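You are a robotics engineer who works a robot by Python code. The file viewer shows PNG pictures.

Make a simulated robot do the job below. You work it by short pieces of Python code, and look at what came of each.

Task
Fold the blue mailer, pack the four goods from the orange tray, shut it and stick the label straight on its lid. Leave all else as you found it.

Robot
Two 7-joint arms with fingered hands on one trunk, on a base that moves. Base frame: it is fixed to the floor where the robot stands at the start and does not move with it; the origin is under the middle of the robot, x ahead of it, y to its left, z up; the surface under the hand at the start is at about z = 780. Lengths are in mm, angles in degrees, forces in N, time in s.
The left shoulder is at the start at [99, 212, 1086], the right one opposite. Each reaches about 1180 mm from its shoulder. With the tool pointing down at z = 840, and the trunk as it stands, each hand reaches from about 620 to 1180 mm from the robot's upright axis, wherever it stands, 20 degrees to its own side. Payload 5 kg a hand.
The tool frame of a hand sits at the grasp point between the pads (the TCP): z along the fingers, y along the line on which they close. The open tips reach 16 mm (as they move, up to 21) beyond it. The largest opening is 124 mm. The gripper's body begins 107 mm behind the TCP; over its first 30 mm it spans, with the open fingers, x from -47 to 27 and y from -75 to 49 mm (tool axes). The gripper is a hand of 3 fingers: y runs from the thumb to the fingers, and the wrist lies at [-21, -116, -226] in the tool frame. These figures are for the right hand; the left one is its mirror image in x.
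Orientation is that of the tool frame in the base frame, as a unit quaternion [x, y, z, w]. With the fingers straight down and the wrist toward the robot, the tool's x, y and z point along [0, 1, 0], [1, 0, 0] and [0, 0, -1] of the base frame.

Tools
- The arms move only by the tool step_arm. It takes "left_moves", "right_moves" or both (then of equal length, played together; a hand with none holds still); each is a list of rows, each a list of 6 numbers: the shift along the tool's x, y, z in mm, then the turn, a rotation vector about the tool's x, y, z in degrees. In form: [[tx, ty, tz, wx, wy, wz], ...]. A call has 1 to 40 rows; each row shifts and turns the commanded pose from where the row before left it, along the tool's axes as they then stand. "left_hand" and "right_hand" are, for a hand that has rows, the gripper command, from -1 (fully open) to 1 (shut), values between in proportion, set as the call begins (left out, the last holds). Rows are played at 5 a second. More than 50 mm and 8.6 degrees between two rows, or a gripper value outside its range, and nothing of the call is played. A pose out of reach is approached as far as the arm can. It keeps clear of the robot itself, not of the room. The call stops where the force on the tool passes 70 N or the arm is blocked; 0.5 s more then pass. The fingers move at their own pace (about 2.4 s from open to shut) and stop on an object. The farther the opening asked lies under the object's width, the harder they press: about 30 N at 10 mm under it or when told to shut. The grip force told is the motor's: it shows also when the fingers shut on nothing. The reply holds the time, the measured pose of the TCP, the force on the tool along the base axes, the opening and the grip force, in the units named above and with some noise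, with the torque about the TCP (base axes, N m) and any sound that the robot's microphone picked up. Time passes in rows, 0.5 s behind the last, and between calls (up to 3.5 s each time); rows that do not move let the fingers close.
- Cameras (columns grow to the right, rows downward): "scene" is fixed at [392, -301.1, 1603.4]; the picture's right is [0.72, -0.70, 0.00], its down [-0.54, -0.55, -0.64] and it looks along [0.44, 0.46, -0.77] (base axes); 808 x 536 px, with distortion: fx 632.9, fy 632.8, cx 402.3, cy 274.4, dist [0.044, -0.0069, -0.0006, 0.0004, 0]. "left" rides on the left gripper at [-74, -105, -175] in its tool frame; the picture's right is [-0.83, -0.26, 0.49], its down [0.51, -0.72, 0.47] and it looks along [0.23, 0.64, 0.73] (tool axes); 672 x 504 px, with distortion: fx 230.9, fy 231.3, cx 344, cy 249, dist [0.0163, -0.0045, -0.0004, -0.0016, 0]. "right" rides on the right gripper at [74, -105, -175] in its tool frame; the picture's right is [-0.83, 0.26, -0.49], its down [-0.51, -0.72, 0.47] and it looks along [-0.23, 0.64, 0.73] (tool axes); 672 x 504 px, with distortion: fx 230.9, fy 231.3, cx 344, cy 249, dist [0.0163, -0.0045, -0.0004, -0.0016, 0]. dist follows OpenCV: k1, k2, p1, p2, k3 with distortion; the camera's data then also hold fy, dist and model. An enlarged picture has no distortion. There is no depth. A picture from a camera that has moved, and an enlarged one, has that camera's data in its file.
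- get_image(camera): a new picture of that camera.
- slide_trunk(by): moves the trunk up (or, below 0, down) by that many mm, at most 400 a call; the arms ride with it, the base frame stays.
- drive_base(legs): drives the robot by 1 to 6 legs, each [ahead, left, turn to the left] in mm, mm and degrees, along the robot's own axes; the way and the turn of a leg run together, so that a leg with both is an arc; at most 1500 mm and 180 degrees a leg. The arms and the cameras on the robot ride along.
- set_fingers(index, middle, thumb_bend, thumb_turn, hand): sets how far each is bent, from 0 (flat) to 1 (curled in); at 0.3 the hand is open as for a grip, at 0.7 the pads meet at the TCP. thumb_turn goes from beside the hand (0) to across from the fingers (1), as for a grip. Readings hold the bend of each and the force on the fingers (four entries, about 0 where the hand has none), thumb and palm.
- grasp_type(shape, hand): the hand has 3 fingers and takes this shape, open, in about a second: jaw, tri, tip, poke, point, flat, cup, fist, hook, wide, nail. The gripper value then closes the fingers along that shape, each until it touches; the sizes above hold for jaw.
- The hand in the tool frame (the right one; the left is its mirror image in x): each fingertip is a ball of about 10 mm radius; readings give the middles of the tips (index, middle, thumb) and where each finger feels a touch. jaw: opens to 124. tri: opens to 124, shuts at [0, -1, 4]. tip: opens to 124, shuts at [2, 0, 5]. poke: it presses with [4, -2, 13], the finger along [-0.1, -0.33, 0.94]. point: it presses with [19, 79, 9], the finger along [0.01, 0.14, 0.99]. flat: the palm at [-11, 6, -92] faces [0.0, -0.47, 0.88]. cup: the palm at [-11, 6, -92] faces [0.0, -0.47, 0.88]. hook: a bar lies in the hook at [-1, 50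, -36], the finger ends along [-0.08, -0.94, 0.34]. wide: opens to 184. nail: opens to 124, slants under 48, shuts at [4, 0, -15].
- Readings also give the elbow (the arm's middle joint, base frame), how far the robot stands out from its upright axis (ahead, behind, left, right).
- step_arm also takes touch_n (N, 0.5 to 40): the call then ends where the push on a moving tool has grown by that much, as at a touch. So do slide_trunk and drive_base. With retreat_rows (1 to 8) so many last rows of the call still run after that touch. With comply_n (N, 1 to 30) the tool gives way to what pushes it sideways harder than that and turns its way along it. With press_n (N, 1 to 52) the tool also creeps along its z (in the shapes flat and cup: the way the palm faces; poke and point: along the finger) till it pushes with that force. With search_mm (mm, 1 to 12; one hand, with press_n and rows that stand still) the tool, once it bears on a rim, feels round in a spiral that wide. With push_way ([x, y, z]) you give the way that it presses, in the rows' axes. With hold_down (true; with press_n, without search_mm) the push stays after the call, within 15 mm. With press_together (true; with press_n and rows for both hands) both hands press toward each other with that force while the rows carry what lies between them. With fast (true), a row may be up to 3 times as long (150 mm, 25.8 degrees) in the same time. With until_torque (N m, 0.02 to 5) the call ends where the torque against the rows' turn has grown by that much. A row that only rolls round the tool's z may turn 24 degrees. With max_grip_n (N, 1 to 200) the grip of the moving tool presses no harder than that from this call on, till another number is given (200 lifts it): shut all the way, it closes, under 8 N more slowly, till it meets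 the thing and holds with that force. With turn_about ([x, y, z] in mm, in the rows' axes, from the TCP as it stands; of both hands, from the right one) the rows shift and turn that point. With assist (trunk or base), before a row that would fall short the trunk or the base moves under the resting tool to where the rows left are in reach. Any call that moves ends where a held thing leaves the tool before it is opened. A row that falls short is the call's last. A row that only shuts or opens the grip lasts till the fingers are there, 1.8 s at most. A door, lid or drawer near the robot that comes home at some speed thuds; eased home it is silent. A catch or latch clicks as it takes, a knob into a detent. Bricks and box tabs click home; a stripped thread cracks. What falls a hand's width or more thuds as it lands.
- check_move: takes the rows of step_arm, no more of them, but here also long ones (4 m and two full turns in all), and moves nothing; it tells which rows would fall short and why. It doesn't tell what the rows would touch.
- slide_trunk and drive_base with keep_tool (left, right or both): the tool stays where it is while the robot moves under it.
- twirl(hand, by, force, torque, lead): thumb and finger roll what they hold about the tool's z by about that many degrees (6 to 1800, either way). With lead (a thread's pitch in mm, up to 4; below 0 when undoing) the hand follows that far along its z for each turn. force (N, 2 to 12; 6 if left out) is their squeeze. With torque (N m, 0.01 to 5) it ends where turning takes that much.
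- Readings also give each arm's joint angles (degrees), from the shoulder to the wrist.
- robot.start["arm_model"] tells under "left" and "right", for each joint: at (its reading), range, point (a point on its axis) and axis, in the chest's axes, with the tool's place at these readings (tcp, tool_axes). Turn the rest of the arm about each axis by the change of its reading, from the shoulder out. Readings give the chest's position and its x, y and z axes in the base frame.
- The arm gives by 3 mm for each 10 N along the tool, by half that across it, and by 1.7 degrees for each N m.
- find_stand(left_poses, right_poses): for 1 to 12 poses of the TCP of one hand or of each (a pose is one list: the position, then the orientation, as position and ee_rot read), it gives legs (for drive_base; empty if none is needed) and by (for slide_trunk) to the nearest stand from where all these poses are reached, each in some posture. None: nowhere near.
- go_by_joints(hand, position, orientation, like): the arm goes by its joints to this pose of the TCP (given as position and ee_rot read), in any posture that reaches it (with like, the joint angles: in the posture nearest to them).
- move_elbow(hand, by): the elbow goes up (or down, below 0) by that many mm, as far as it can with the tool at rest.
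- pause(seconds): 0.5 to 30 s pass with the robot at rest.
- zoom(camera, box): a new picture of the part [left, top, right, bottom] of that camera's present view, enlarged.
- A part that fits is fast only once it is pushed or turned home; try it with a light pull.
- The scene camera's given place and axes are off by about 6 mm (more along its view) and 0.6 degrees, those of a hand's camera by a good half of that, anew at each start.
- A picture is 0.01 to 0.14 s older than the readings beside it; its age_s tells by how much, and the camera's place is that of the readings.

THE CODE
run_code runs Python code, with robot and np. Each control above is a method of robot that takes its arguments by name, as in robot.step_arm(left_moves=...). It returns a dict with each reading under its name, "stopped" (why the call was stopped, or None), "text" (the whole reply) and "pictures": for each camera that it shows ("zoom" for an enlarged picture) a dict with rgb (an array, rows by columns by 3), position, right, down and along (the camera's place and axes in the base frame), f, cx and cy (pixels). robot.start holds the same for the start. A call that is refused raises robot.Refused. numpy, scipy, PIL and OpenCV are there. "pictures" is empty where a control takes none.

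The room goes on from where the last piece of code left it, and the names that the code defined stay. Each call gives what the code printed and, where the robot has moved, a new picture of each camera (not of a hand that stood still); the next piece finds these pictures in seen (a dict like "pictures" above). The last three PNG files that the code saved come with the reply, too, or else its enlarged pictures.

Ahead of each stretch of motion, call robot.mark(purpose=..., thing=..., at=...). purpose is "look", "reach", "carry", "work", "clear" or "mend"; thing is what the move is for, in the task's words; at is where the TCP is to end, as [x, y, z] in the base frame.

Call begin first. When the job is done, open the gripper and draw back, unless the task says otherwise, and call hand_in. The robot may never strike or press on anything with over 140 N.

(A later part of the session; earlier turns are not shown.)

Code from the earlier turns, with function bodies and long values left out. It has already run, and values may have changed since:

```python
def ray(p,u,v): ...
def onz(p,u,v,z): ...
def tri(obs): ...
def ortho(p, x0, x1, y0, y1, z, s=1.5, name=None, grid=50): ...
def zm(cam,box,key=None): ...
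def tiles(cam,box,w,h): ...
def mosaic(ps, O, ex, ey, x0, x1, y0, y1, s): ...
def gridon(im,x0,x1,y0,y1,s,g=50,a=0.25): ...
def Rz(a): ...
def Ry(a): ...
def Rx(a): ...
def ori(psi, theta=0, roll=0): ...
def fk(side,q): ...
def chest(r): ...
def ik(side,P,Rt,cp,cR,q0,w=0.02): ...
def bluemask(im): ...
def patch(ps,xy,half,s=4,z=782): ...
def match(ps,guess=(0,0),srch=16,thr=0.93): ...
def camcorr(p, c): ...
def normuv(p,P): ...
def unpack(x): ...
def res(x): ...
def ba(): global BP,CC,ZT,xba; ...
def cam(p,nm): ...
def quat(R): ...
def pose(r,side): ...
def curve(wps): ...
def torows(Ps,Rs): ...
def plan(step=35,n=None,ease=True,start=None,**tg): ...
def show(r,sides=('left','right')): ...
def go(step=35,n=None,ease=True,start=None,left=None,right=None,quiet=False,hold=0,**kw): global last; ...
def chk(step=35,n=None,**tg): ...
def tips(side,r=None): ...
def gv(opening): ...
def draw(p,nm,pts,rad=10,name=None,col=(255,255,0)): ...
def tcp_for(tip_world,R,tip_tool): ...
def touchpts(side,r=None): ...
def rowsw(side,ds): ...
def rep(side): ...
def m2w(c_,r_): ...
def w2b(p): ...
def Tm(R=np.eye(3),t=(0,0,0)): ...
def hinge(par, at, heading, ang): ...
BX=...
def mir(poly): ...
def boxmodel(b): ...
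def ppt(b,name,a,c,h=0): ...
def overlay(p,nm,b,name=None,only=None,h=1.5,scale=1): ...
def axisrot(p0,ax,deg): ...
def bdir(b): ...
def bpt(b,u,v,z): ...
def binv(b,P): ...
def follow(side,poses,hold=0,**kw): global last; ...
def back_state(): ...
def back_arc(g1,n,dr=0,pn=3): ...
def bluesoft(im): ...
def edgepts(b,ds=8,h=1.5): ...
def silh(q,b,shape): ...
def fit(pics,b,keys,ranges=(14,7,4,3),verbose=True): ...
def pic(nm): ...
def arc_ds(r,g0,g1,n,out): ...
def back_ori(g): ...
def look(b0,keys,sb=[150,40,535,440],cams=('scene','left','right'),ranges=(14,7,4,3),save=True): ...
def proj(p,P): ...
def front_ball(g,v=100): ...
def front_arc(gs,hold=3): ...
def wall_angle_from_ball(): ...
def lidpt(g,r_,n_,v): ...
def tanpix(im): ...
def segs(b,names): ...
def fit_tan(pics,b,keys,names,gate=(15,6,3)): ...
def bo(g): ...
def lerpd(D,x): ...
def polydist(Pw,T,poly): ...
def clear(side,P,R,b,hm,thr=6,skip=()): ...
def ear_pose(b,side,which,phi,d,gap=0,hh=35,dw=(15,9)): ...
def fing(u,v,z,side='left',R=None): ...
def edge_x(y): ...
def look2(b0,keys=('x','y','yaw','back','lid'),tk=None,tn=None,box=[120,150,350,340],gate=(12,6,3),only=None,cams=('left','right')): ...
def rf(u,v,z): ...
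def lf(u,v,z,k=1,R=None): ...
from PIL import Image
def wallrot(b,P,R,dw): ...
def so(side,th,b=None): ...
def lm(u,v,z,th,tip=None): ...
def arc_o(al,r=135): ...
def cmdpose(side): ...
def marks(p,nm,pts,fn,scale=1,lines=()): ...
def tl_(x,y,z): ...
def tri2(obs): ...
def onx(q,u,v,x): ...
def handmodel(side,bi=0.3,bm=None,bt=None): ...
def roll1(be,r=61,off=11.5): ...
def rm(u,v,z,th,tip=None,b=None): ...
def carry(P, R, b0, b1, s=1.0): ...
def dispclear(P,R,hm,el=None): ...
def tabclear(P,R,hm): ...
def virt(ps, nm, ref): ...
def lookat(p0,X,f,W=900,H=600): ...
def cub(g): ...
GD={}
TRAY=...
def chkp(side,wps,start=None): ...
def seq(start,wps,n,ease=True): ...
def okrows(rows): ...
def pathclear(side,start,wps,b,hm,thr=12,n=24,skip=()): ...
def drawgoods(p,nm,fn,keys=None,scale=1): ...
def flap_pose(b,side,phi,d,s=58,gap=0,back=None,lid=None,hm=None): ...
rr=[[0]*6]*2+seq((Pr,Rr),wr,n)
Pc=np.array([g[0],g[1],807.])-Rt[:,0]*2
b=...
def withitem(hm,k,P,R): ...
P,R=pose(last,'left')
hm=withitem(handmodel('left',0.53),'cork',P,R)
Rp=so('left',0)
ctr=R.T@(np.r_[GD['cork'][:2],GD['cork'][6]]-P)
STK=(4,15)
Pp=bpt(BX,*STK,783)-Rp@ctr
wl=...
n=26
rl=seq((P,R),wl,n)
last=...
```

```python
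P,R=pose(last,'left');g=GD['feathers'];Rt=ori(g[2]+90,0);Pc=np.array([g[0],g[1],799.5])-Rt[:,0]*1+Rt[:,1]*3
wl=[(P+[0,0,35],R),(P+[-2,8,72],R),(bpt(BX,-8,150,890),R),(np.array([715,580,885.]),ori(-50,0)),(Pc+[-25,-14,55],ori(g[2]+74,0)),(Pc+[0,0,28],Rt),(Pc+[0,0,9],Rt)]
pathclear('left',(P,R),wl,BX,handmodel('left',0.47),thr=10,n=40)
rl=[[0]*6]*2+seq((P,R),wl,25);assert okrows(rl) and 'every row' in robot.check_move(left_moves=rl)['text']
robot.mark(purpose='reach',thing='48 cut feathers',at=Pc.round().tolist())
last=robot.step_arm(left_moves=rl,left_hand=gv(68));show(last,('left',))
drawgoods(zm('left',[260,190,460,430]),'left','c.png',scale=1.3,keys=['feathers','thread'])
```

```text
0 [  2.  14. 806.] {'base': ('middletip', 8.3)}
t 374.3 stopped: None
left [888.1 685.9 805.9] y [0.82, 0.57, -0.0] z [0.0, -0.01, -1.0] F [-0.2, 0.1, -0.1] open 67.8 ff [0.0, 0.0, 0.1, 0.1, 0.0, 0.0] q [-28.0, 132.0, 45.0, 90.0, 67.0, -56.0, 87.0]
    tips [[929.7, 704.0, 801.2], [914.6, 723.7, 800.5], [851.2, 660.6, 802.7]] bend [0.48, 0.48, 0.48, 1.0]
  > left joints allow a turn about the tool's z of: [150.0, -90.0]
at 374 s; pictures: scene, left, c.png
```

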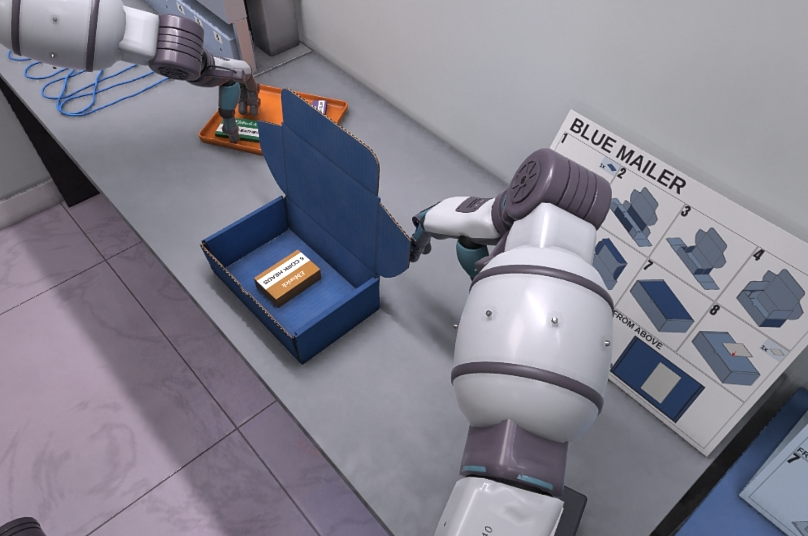

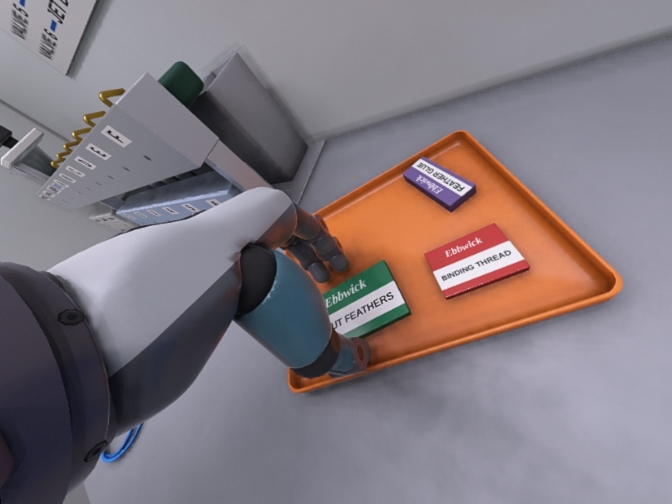

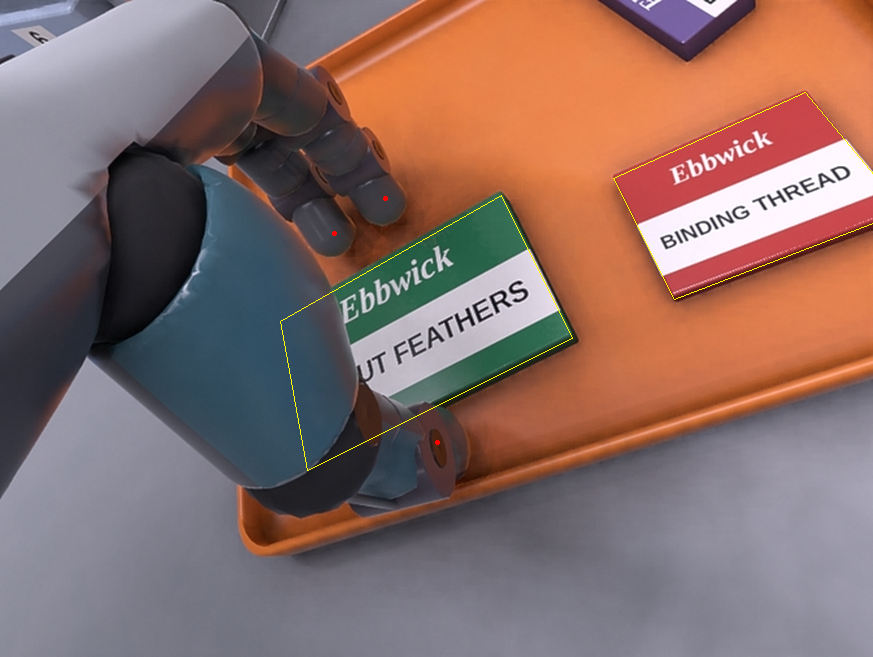

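```python
P,R=pose(last,'left');Rt=ori(g[2]+90,1.4)
ps=[(P+[0,0,-z],Rt) for z in (2.5,4.5,6,7.5,9)]
last=follow('left',ps,touch_n=2.5);rep('left')
last=robot.step_arm(left_moves=[[0]*6]*5,left_hand=1,max_grip_n=10);rep('left')
drawgoods(zm('left',[260,190,460,430]),'left','c.png',scale=1.3,keys=['feathers','thread'])
```

```text
t 377.9 stopped: stopped in row 5 (left hand): the force on the tool changed by as much as was asked; the commanded pose now lies on the row's line, as far along as the tool got
left [888.2 686.8 801. ] y [0.83, 0.56, 0.02] z [0.01, 0.02, -1.0] F [-0.5, -0.7, -0.1] open 67.8 ff [0.1, 0.0, 0.0, 0.0, 0.3, 0.0] q [-28.0, 132.0, 45.0, 91.0, 65.0, -57.0, 89.0]
    tips [[929.9, 704.9, 797.4], [914.8, 724.6, 797.1], [851.3, 661.7, 796.5]] bend [0.48, 0.48, 0.48, 1.0]
  > left joints allow a turn about the tool's z of: [150.0, -90.0]
  > stopped in row 5 (left hand): the force on the tool changed by as much as was asked; the commanded pose now lies on the row's line, as far along as the tool got
touch tool None world [] mean None tips [[-8.6, 44.6, 4.6], [16.2, 43.2, 5.1], [0.0, -44.7, 3.4]]
t 380.2 stopped: None
left [887.9 686.7 804. ] y [0.82, 0.57, 0.03] z [0.02, 0.02, -1.0] F [-1.1, -0.1, 6.0] open 43.2 ff [2.5, 2.5, 0.0, 0.1, 3.3, 0.1] q [-28.0, 132.0, 45.0, 91.0, 64.0, -57.0, 89.0]
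    tips [[918.3, 695.6, 799.6], [904.0, 717.8, 799.9], [860.3, 667.8, 798.5]] bend [0.57, 0.56, 0.55, 1.0]
  > left joints allow a turn about the tool's z of: [150.0, -90.0]
touch tool [[-8.7, 28.0, 10.6], [17.3, 27.7, 11.5], [-0.4, -30.3, 10.4]] world [[916.1, 695.6, 794.1], [901.1, 716.9, 793.4], [863.3, 669.5, 792.8]] mean [0.13, -0.11, 1.93] tips [[-9.9, 30.0, 5.1], [16.5, 30.8, 5.1], [0.0, -33.6, 4.6]]
at 380 s; pictures: scene, left, c.png
```

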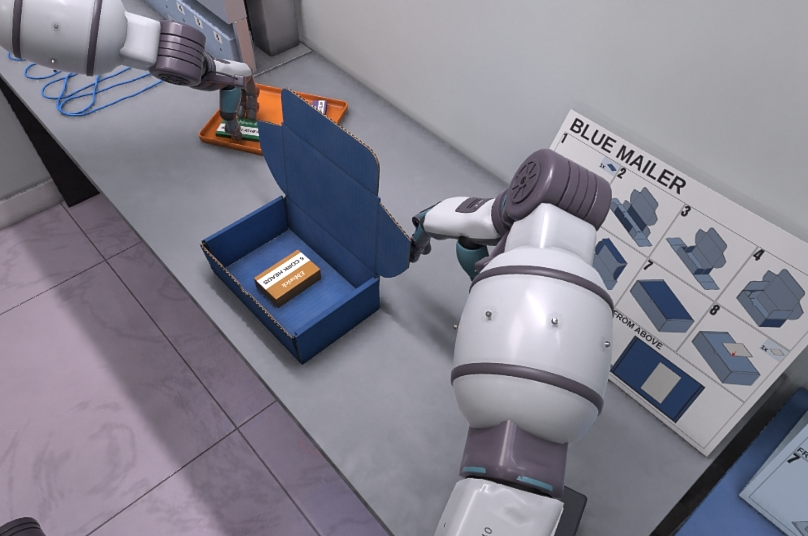

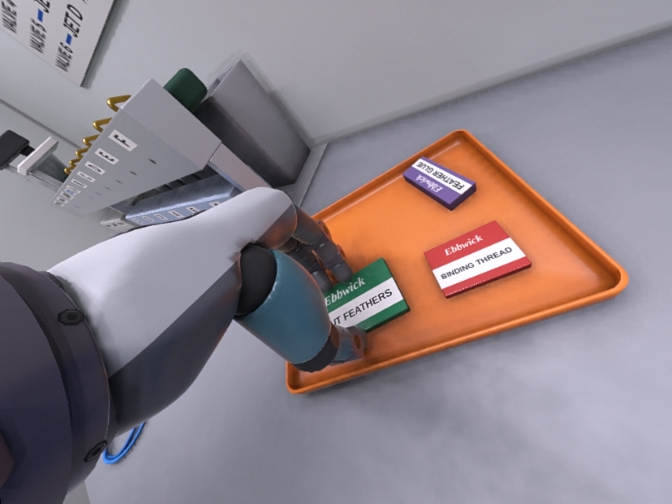

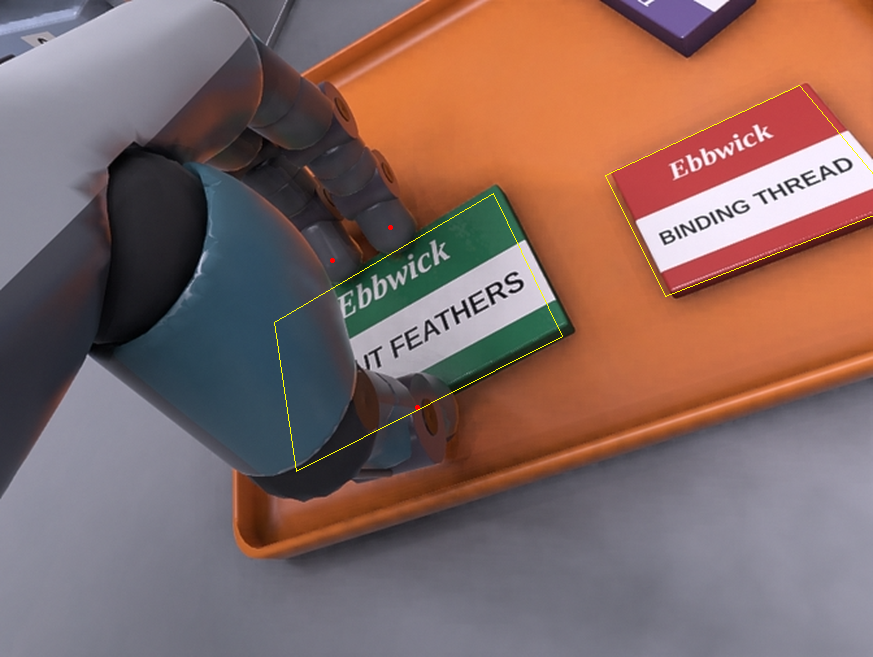

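```python
last=robot.pause(seconds=0.5);rep('left')
drawgoods(zm('left',[260,140,640,430]),'left','c.png',scale=1.3,keys=['feathers','thread','glue'])
marks(zm('scene',[195,65,355,171]),'scene',list(tips('left'))+TRAY,'a.png',lines=[cub(GD[k])[[0,1,2,3,0]] for k in ('feathers','glue')])
```

```text
t 382.8 stopped: None
left [888.3 687.  803.3] y [0.82, 0.57, 0.03] z [0.02, 0.02, -1.0] F [1.1, 0.4, 6.0] open 38.8 ff [3.4, 7.0, 0.1, 0.1, 9.4, 0.0] q [-28.0, 132.0, 45.0, 91.0, 65.0, -57.0, 89.0]
    tips [[914.7, 693.5, 799.5], [902.8, 717.3, 799.6], [863.3, 669.6, 799.8]] bend [0.6, 0.57, 0.57, 1.0]
touch tool [[-14.7, 26.4, 14.9], [19.1, 26.1, 14.2], [4.1, -31.5, 12.8]] world [[918.6, 690.2, 789.0], [899.2, 717.8, 790.0], [860.2, 672.9, 789.7]] mean [0.95, 0.69, 6.59] tips [[-9.6, 25.3, 4.4], [16.7, 29.0, 4.6], [-0.2, -30.5, 2.7]]
at 383 s; pictures: scene, left, c.png, a.png
```

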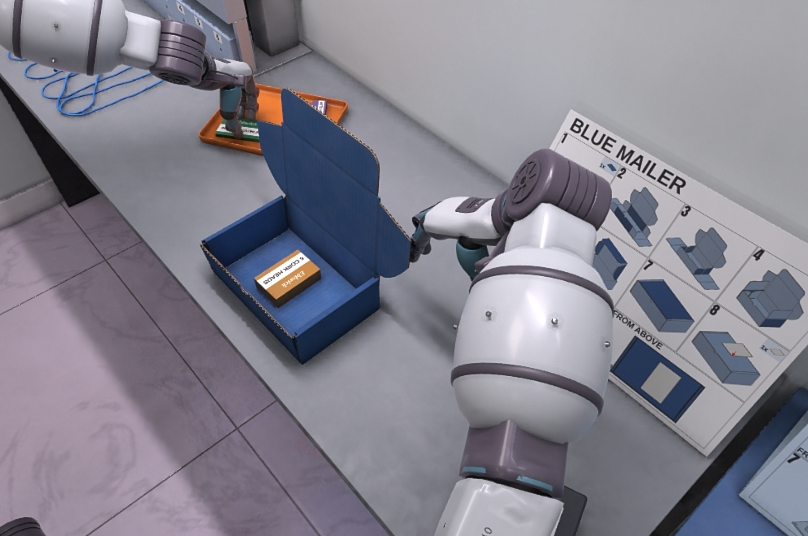

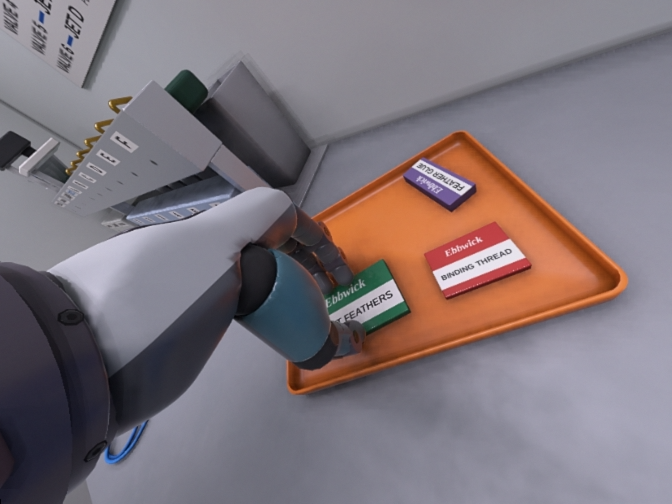

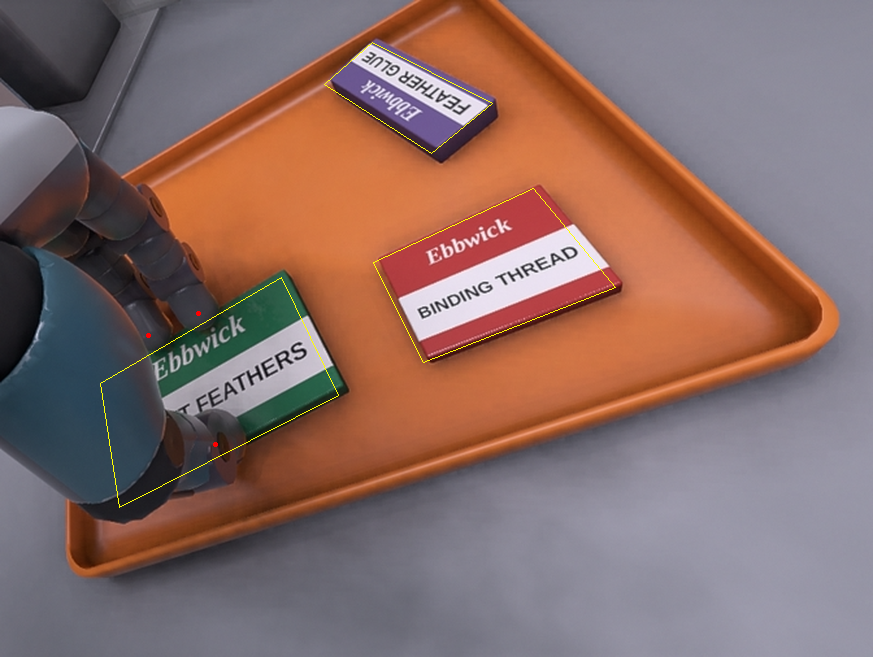

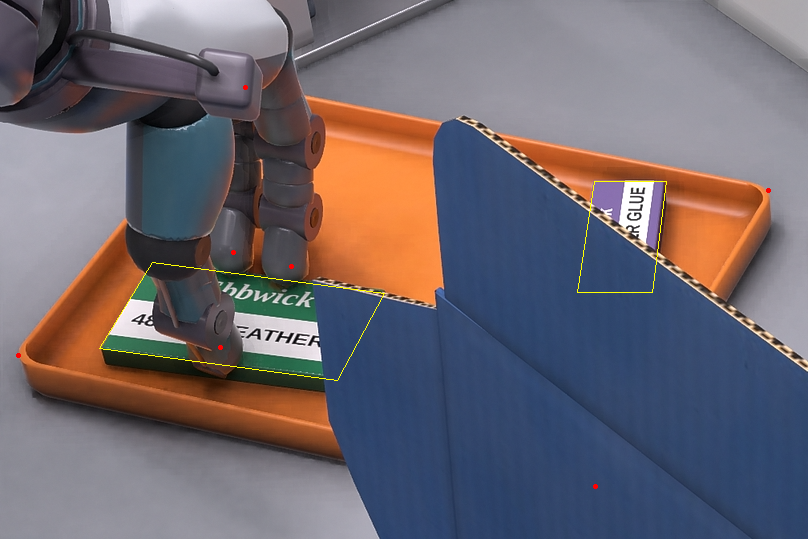

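```python
Pg,Rg=pose(last,'left')
robot.mark(purpose='carry',thing='48 cut feathers into the mailer',at=(bpt(BX,*STK,827)).round().tolist())
last=robot.step_arm(left_moves=rowsw('left',[[0,0,4],[0,0,6],[0,0,8],[0,0,8]]));rep('left')
drawgoods(zm('left',[260,190,460,430]),'left','c.png',scale=1.3,keys=['feathers','thread'])
marks(zm('scene',[195,65,315,145]),'scene',list(tips('left')),'a.png',lines=[cub(GD[k])[[0,1,2,3,0]]+[0,0,pose(last,'left')[0][2]-Pg[2]] for k in ('feathers',)])
```

```text
t 384.3 stopped: None
left [886.9 686.2 827.5] y [0.83, 0.56, 0.02] z [0.02, 0.02, -1.0] F [0.2, 0.2, -0.5] open 38.5 ff [2.8, 4.2, 0.1, 0.0, 7.4, 0.0] q [-26.0, 132.0, 45.0, 92.0, 66.0, -58.0, 87.0]
    tips [[913.3, 692.6, 823.6], [901.5, 716.4, 823.8], [861.9, 668.9, 824.0]] bend [0.6, 0.57, 0.57, 1.0]
  > left joints allow a turn about the tool's z of: [150.0, -90.0]
touch tool [[-13.4, 25.8, 15.7], [19.0, 26.7, 14.2], [6.8, -30.6, 14.1]] world [[916.0, 690.0, 812.3], [898.5, 717.2, 814.1], [858.0, 674.9, 812.7]] mean None tips [[-9.6, 25.3, 4.4], [16.7, 29.0, 4.6], [-0.2, -30.5, 2.7]]
at 385 s; pictures: scene, left, c.png, a.png
```

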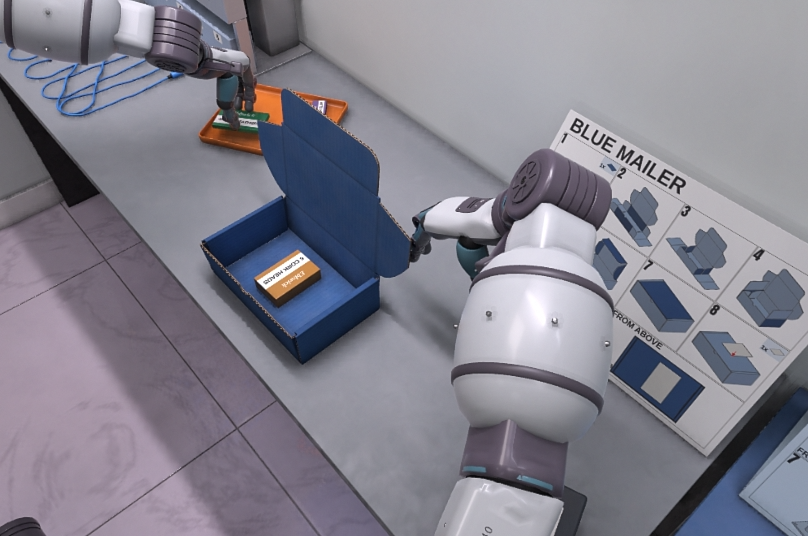

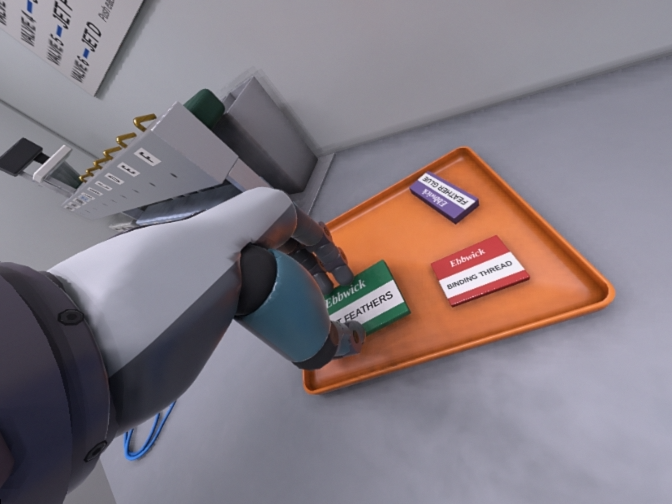

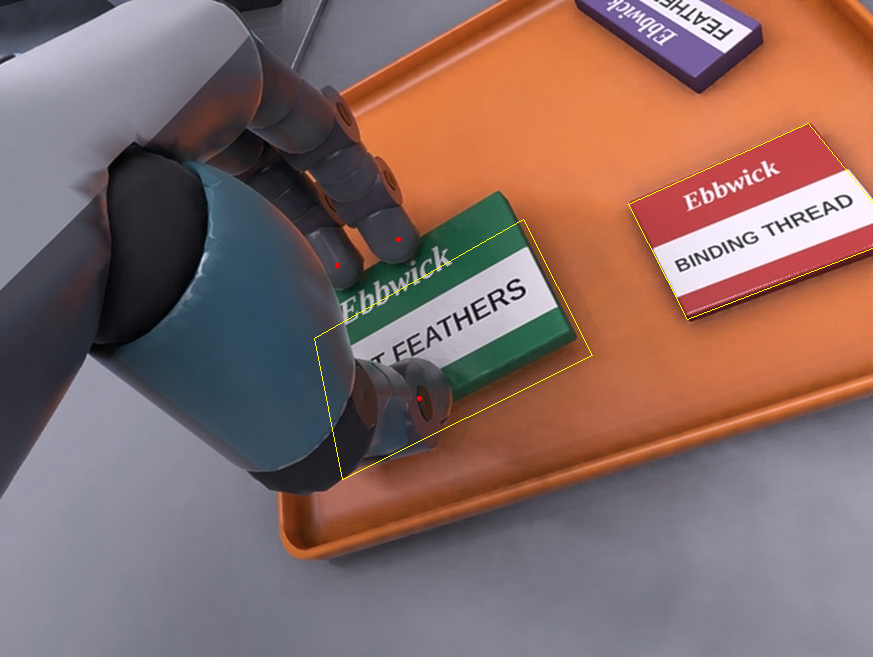

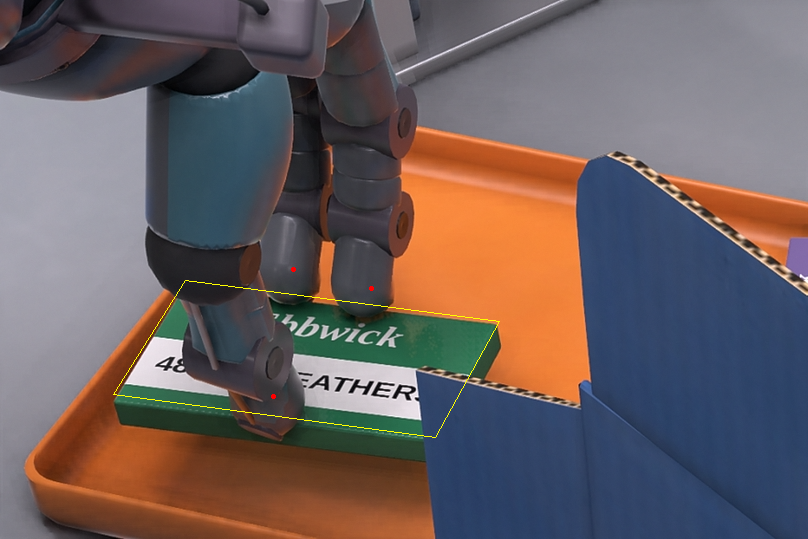

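```python
P,R=pose(last,'left');dz=P[2]-Pg[2]
marks(zm('scene',[195,65,315,145]),'scene',list(tips('left')),'a.png',lines=[cub(GD[k])[[0,1,2,3,0]]+[0,0,dz] for k in ('feathers',)])
ctr=Rg.T@(np.r_[GD['feathers'][:2],784]-Pg)+[0,0,1];print(ctr)
hm=withitem(handmodel('left',0.57),'feathers',Pg,Rg)
Rp=Rz(BX['yaw']-90-(GD['feathers'][2]+90))@Rg
Pp=bpt(BX,*STK,783+25.6)-Rp@ctr
wl=[(P+[-6,-2,16],R),(np.array([800,650,865.]),Rz(-35)@Rg),(np.array([715,570,892.]),Rz(-90)@Rg),(bpt(BX,-8,150,898),Rp),(Pp+[-2,6,64],Rp),(Pp+[0,0,40],Rp),(Pp+[0,0,8],Rp)]
pathclear('left',(P,R),wl,BX,hm,thr=14,n=40)
rl=seq((P,R),wl,26);print(okrows(rl),Pp,robot.check_move(left_moves=rl)['text'])
```

```text
[ 1.3 -4.5 20.2]
True [707.8 301.1 828.9] every row is in reach
left fingertips at the last pose, as now bent (base frame): [[701.0, 274.0, 834.0], [726.0, 271.0, 833.0], [711.0, 330.0, 833.0]]
at 387 s; pictures: scene, a.png
```

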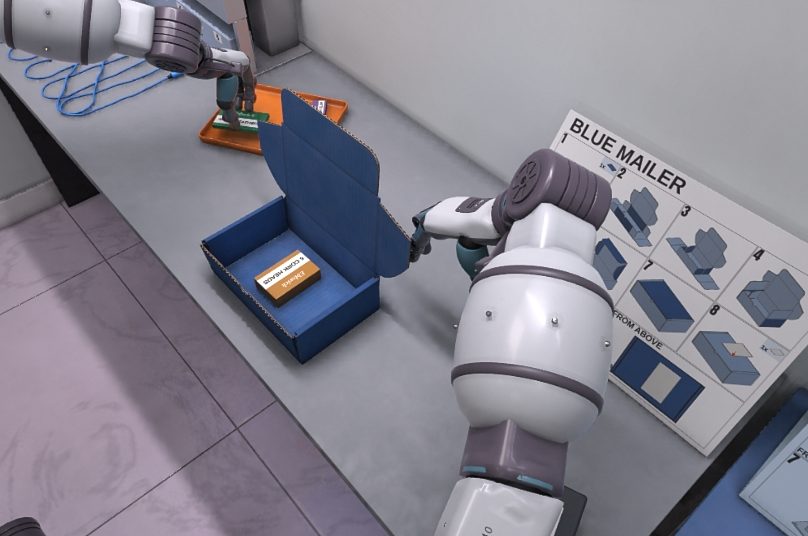

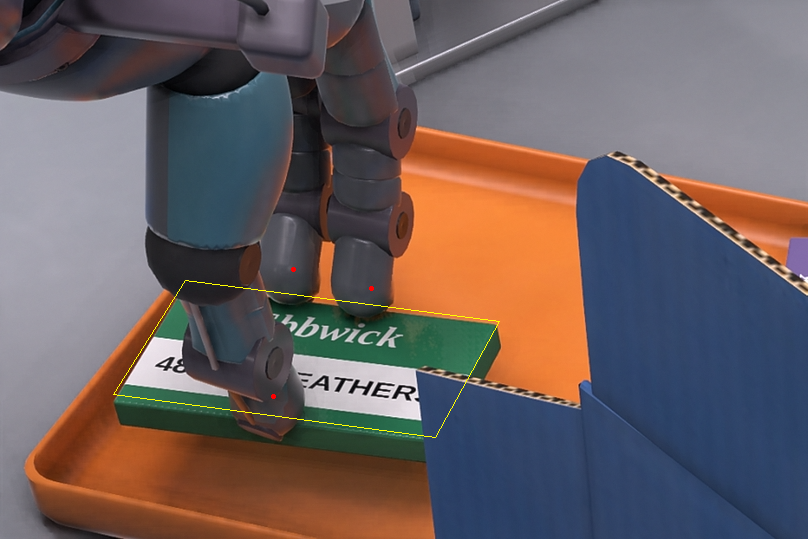

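```python
ctr[1]=-2.5;Pp=bpt(BX,*STK,783+25.6)-Rp@ctr
wl=wl[:4]+[(Pp+[-2,6,64],Rp),(Pp+[0,0,40],Rp),(Pp+[0,0,8],Rp)]
rl=seq((P,R),wl,28)
robot.mark(purpose='carry',thing='48 cut feathers into the mailer',at=Pp.round().tolist())
last=robot.step_arm(left_moves=rl);show(last,('left',))
if last['stopped'] is None:
    d=Pp-pose(last,'left')[0]
    last=robot.step_arm(left_moves=rowsw('left',[d*[0.5,0.5,0]+[0,0,-2.5]]*2+[[0,0,-1.5]]*4),touch_n=2);rep('left')
Image.fromarray(zm('scene',[220,220,350,320])['rgb']).save('a.png')
```

```text
t 393.4 stopped: None
left [709.7 301.5 838.4] y [-0.02, -1.0, 0.03] z [0.01, -0.03, -1.0] F [-0.7, 0.1, -0.1] open 38.5 ff [2.7, 3.5, 0.0, 0.0, 6.5, 0.0] q [-36.0, 141.0, 62.0, 102.0, 131.0, -42.0, -51.0]
    tips [[699.6, 276.3, 834.6], [725.9, 272.0, 834.9], [710.1, 331.9, 834.8]] bend [0.6, 0.57, 0.57, 1.0]
  > left joints allow a turn about the tool's z of: [40.0, -30.0]
t 395.3 stopped: stopped in row 6 (left hand): the force on the tool changed by as much as was asked; the commanded pose now lies on the row's line, as far along as the tool got
left [709.4 303.8 829. ] y [-0.02, -1.0, 0.03] z [0.02, -0.03, -1.0] F [-0.3, -0.5, 0.5] open 38.2 ff [2.5, 3.9, 0.0, 0.0, 7.0, 0.0] q [-37.0, 141.0, 62.0, 102.0, 130.0, -41.0, -51.0]
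    tips [[699.4, 278.6, 825.2], [725.6, 274.4, 825.5], [709.9, 334.2, 825.4]] bend [0.6, 0.57, 0.57, 1.0]
  > left joints allow a turn about the tool's z of: [40.0, -30.0]
  > stopped in row 6 (left hand): the force on the tool changed by as much as was asked; the commanded pose now lies on the row's line, as far along as the tool got
touch tool [[-14.1, 25.9, 15.9], [21.0, 26.0, 15.2], [7.6, -30.8, 13.5]] world [[695.0, 277.7, 813.7], [730.1, 276.9, 814.9], [717.8, 334.0, 814.7]] mean None tips [[-9.6, 25.3, 4.4], [16.7, 29.0, 4.6], [-0.2, -30.5, 2.7]]
at 395 s; pictures: scene, left, a.png
```

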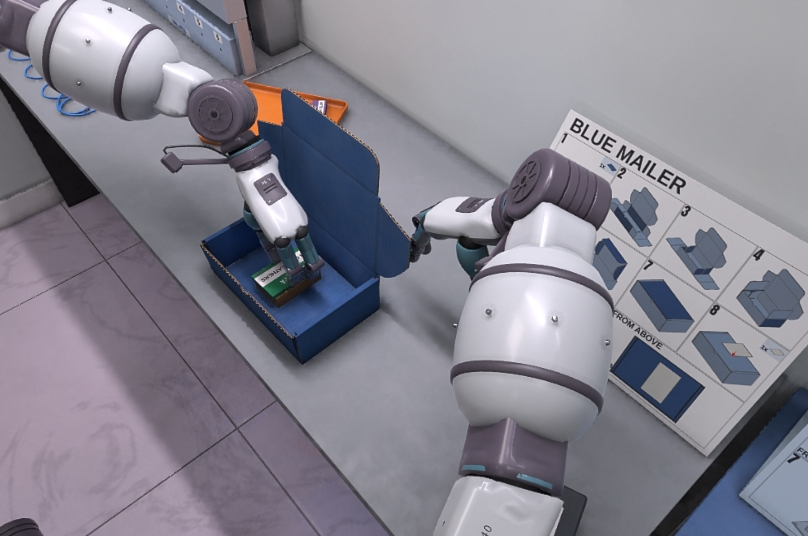

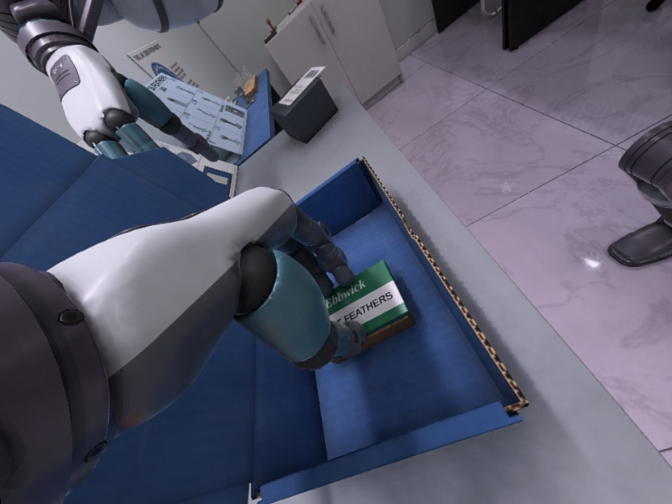

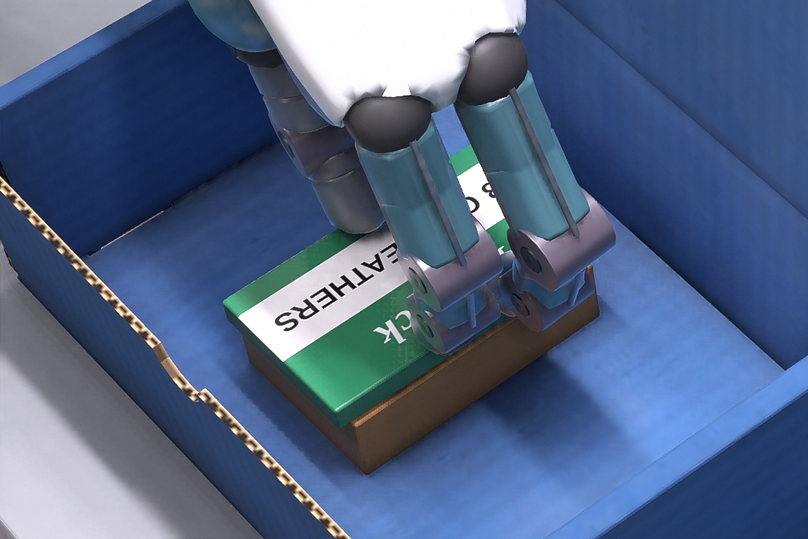

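```python
P,R=pose(last,'left');g=GD['thread'];Rt=ori(g[2]+90,0);Pc=np.array([g[0],g[1],800])
wl=[(P+[0,0,25],R),(P+[-2,12,54],R),(bpt(BX,-8,150,888),so('left',0)),(np.array([720,590,885.]),ori(-55,0)),(Pc+[-45,35,62],ori(g[2]+68,0)),(Pc+[0,0,40],Rt)]
pathclear('left',(P,R),wl,BX,handmodel('left',0.47),thr=22,n=40)
rl=[[0]*6]*2+seq((P,R),wl,24);assert okrows(rl) and 'every row' in robot.check_move(left_moves=rl)['text']
robot.mark(purpose='reach',thing='binding thread',at=Pc.round().tolist())
last=robot.step_arm(left_moves=rl,left_hand=gv(70));show(last,('left',))
last=robot.grasp_type(shape='nail',hand='left');rep('left')
drawgoods(zm('left',[220,160,520,430]),'left','c.png',scale=1.3,keys=['glue','thread'])
Image.fromarray(zm('scene',[220,220,350,320])['rgb']).save('a.png')
```

```text
0 [  4.  14. 829.] {'tuck': ('wrist1', 21.1)}
   5 [ -3.  67. 886.] {'oL': ('thumbtip', 16.0), 'rimL': ('thumbtip', 13.2), 'iL': ('thumbtip', 14.5)}
   6 [ -5.  91. 887.] {'oL': ('thumbtip', 17.8), 'rimL': ('thumbtip', 17.2), 'iL': ('thumbtip', 20.9)}
   9 [ -8. 157. 888.] {'oL': ('middletip', 17.5), 'rimL': ('middletip', 14.7), 'iL': ('middletip', 16.0)}
   10 [ -8. 177. 888.] {'oL': ('indextip', 16.3), 'rimL': ('indextip', 15.2), 'iL': ('indextip', 18.3)}
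t 403.6 stopped: None
left [939.3 584.6 841.1] y [0.87, 0.49, -0.0] z [-0.0, 0.0, -1.0] F [-0.4, -0.3, 0.8] open 71.6 ff [0.0, 0.1, 0.0, 0.0, 0.0, 0.0] q [-32.0, 141.0, 52.0, 84.0, 71.0, -58.0, 83.0]
    tips [[982.0, 598.8, 835.7], [970.5, 621.1, 836.5], [899.3, 562.2, 838.1]] bend [0.47, 0.47, 0.47, 1.0]
  > left joints allow a turn about the tool's z of: [110.0, -40.0]
t 404.5 stopped: None
left [939.2 585.1 839.6] y [0.87, 0.49, -0.0] z [-0.0, 0.0, -1.0] F [-0.6, 0.6, 0.6] open 111.9 ff [0.0, 0.0, 0.1, 0.1, 0.0, 0.0] q [-32.0, 141.0, 52.0, 84.0, 71.0, -58.0, 83.0]
    tips [[1000.5, 619.7, 836.6], [928.4, 594.8, 890.7], [876.4, 550.1, 837.6]] bend [0.31, 0.9, 0.33, 0.98]
touch tool None world [] mean None tips [[0.1, 70.4, 2.9], [13.8, -4.7, -51.1], [0.3, -71.9, 2.1]]
at 405 s; pictures: scene, left, c.png, a.png
```

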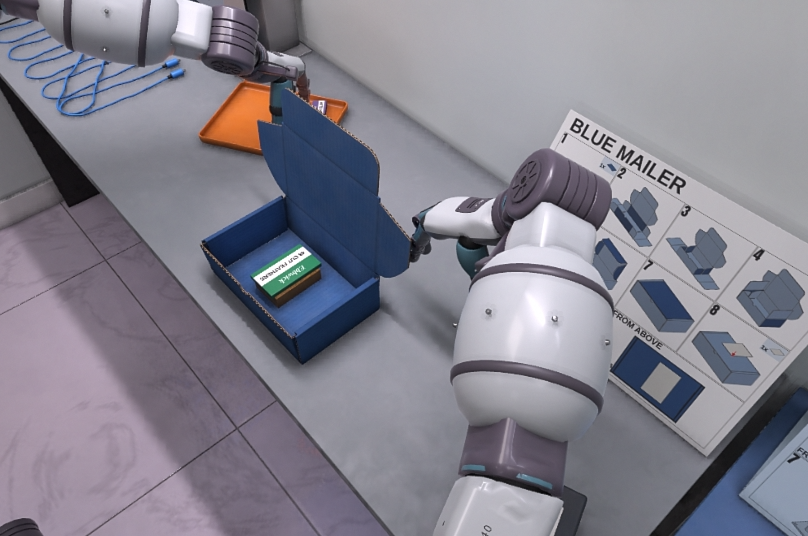

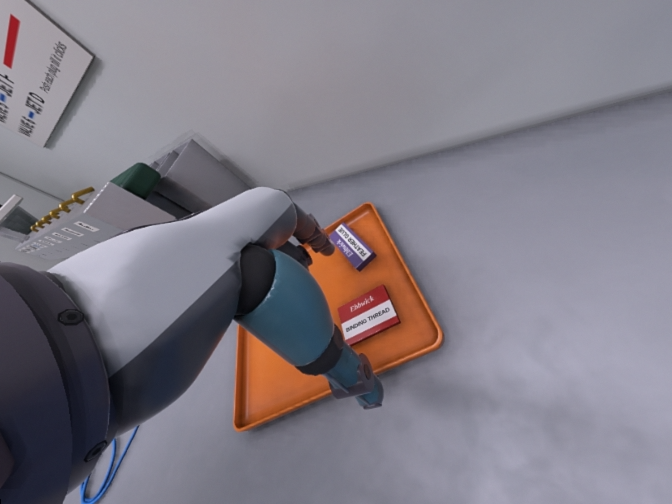

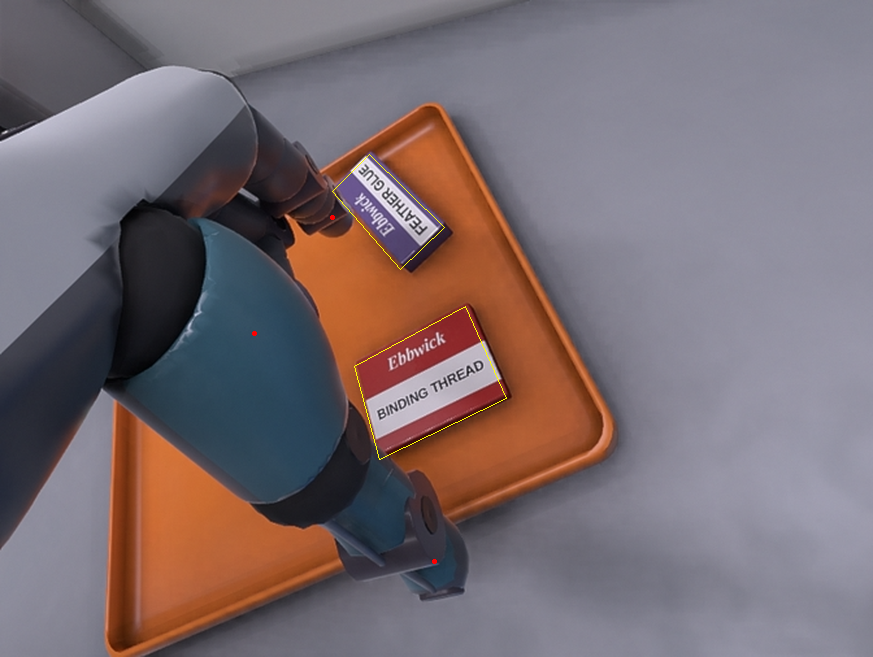

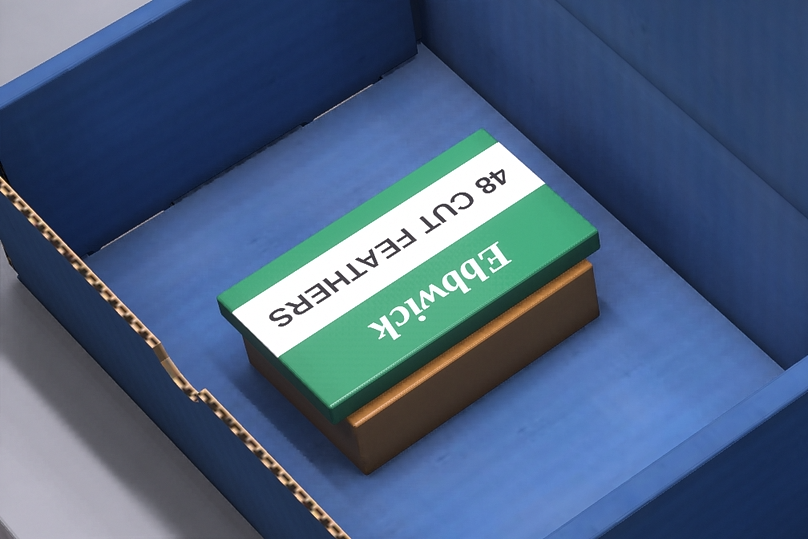

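```python
P,R=pose(last,'left');Pn=np.array([g[0],g[1],815])+Rt[:,0]*6+Rt[:,1]*1
rl=seq((P,R),[(Pn,Rt)],7)
last=robot.step_arm(left_moves=rl,left_hand=gv(54));rep('left')
drawgoods(zm('left',[260,200,440,400]),'left','c.png',scale=1.3,keys=['glue','thread'])
```

```text
t 408.9 stopped: None
left [936.1 591.7 815. ] y [0.88, 0.48, 0.0] z [-0.0, 0.0, -1.0] F [0.4, 0.2, 0.0] open 53.9 ff [0.0, 0.0, 0.0, 0.0, 0.0, 0.0] q [-34.0, 141.0, 51.0, 84.0, 69.0, -56.0, 84.0]
    tips [[969.3, 607.7, 825.2], [925.7, 601.4, 871.0], [903.7, 571.6, 825.7]] bend [0.59, 0.93, 0.43, 1.0]
  > left joints allow a turn about the tool's z of: [110.0, -40.0]
touch tool None world [] mean None tips [[-1.9, 36.8, -10.2], [13.7, -4.4, -56.0], [-2.0, -38.1, -10.7]]
at 409 s; pictures: scene, left, c.png
```

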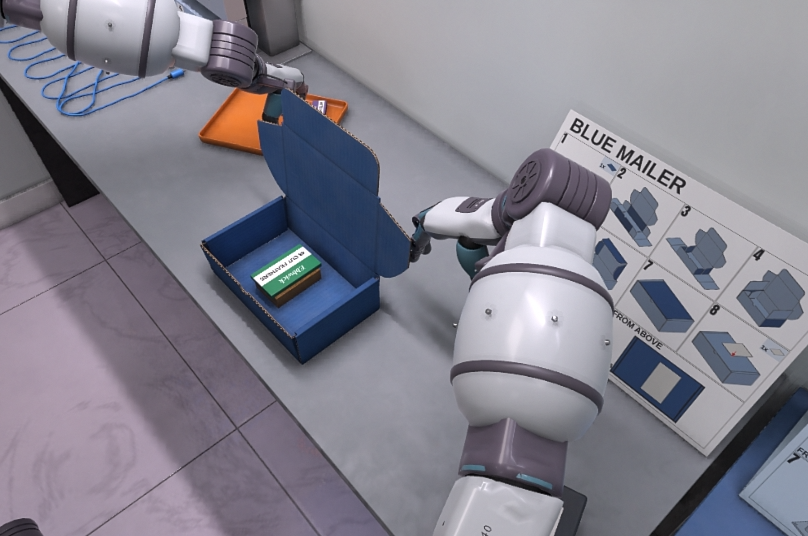

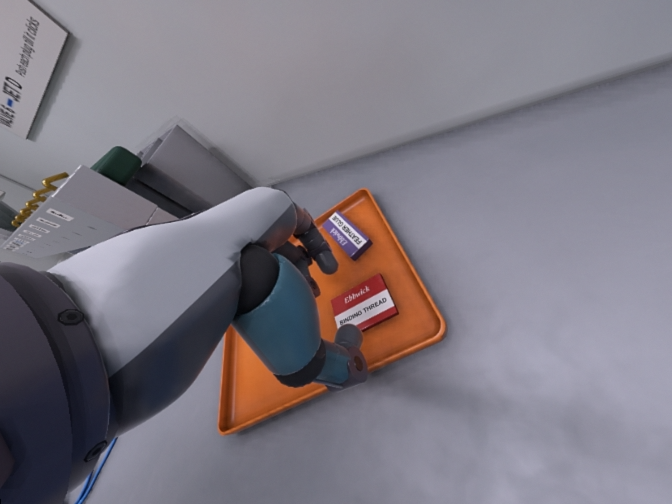

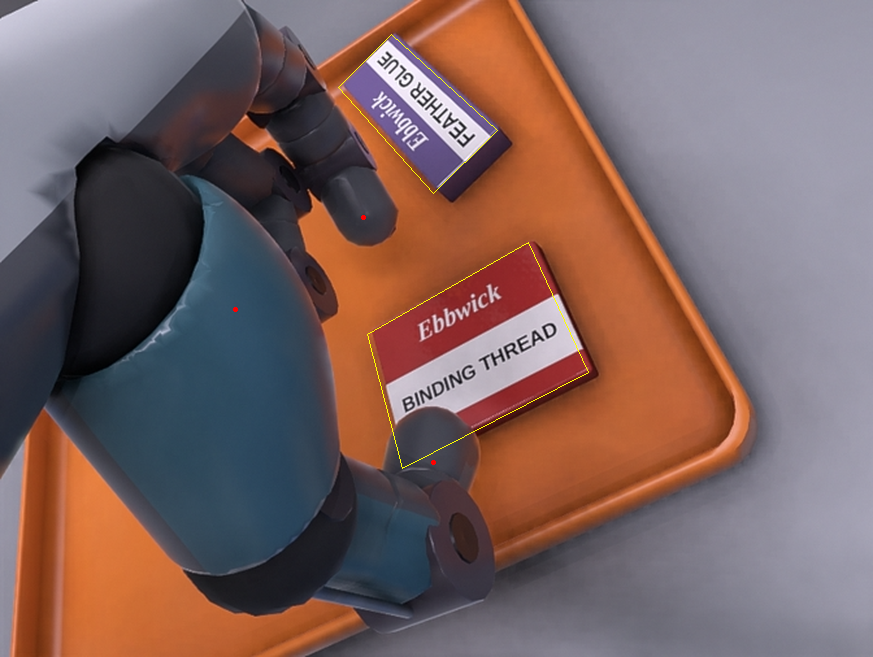

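```python
P,R=pose(last,'left');ql=cam(zm('left',[260,200,440,400]),'left')
for x in (-12,-14,-16): print('thumb IP',onx(ql,462/1.3,535/1.3,x),'index DIP',onx(ql,362/1.3,140/1.3,x+1),'PIP',onx(ql,297/1.3,60/1.3,x+1))
last=robot.step_arm(left_moves=rowsw('left',[[0,0,-9],[0,0,-9],[0,0,-6]]),touch_n=3);show(last,('left',))
if last['stopped'] is None: last=robot.step_arm(left_moves=rowsw('left',[[0,0,-2]]*6),touch_n=3)
rep('left')
```

```text
thumb IP [-12.  -60.  -28.5] index DIP [-11.   59.3 -15. ] PIP [-11.   72.2 -44.4]
thumb IP [-14.  -61.3 -33.1] index DIP [-13.   54.6 -19.9] PIP [-13.   67.  -48.4]
thumb IP [-16.  -62.5 -37.6] index DIP [-15.   49.8 -24.8] PIP [-15.   61.8 -52.4]
t 412.4 stopped: None
left [936.2 592.2 789.5] y [0.88, 0.48, 0.0] z [-0.0, 0.0, -1.0] F [0.5, 0.7, -0.7] open 53.9 ff [0.0, 0.0, 0.1, 0.0, 0.1, 0.0] q [-38.0, 140.0, 55.0, 83.0, 66.0, -58.0, 84.0]
    tips [[969.4, 608.2, 799.7], [925.8, 601.9, 845.5], [903.8, 572.1, 800.2]] bend [0.59, 0.93, 0.43, 1.0]
  > left joints allow a turn about the tool's z of: [110.0, -40.0]
t 413.6 stopped: stopped in row 3 (left hand): the force on the tool changed by as much as was asked; the commanded pose now lies on the row's line, as far along as the tool got
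left [936.4 592.5 790. ] y [0.88, 0.48, -0.0] z [-0.0, 0.0, -1.0] F [0.5, 0.6, 0.5] open 53.7 ff [0.1, 0.0, 0.0, 0.1, 0.9, 0.0] q [-38.0, 140.0, 55.0, 83.0, 66.0, -57.0, 84.0]
    tips [[969.6, 608.6, 800.1], [926.1, 602.3, 846.1], [904.2, 572.7, 802.0]] bend [0.59, 0.93, 0.43, 1.0]
  > left joints allow a turn about the tool's z of: [110.0, -40.0]
  > stopped in row 3 (left hand): the force on the tool changed by as much as was asked; the commanded pose now lies on the row's line, as far along as the tool got
touch tool [None, None, [-0.4, -53.7, -9.1]] world [[889.6, 566.2, 799.2]] mean None tips [[-1.9, 36.8, -10.2], [13.7, -4.4, -56.0], [-1.8, -37.8, -11.9]]
at 414 s; pictures: scene, left, 770_zoom.png
```

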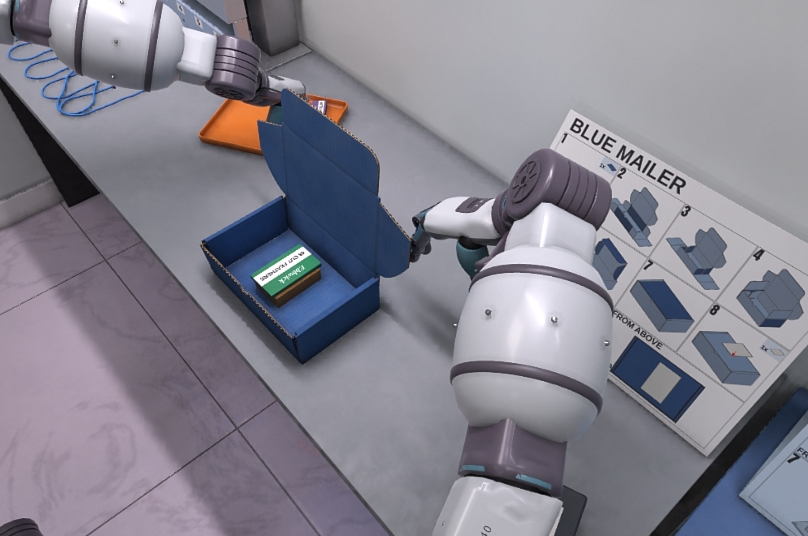

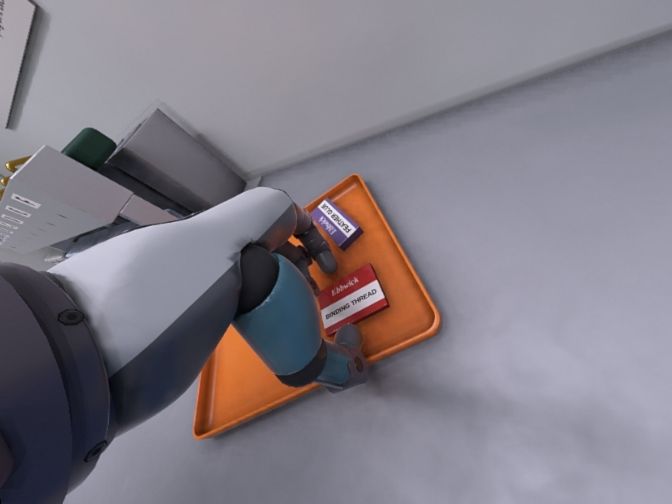

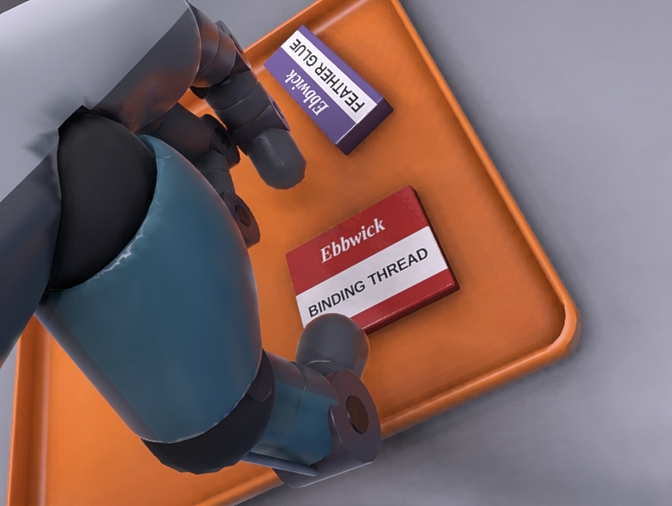

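```python
y_=Rt[:,1];x_=Rt[:,0]
last=robot.step_arm(left_moves=rowsw('left',[y_*2+x_*1,y_*2+x_*1+[0,0,-1],y_*1.5+[0,0,-2],[0,0,-2],[0,0,-1.5],[0,0,-1.5],[0,0,-1.5]]),left_hand=gv(49),touch_n=3);rep('left')
drawgoods(zm('left',[260,200,440,400]),'left','c.png',scale=1.3,keys=['glue','thread'])
```

```text
t 417.4 stopped: stopped in row 6 (left hand): the force on the tool changed by as much as was asked; the commanded pose now lies on the row's line, as far along as the tool got
left [940.2 596.1 786.2] y [0.88, 0.48, -0.0] z [-0.0, 0.0, -1.0] F [0.5, -0.7, 1.2] open 48.6 ff [0.0, 0.0, 0.1, 0.1, 1.0, 0.0] q [-39.0, 140.0, 55.0, 82.0, 66.0, -57.0, 84.0]
    tips [[971.6, 609.2, 800.2], [930.4, 604.5, 843.2], [910.5, 576.2, 802.3]] bend [0.63, 0.93, 0.43, 1.0]
  > left joints allow a turn about the tool's z of: [110.0, -40.0]
  > stopped in row 6 (left hand): the force on the tool changed by as much as was asked; the commanded pose now lies on the row's line, as far along as the tool got
touch tool [None, None, [0.1, -61.1, -12.8]] world [[886.7, 566.7, 799.2]] mean None tips [[-3.6, 33.8, -14.1], [12.2, -4.8, -57.0], [-3.1, -35.7, -16.0]]
at 417 s; pictures: scene, left, c.png
```

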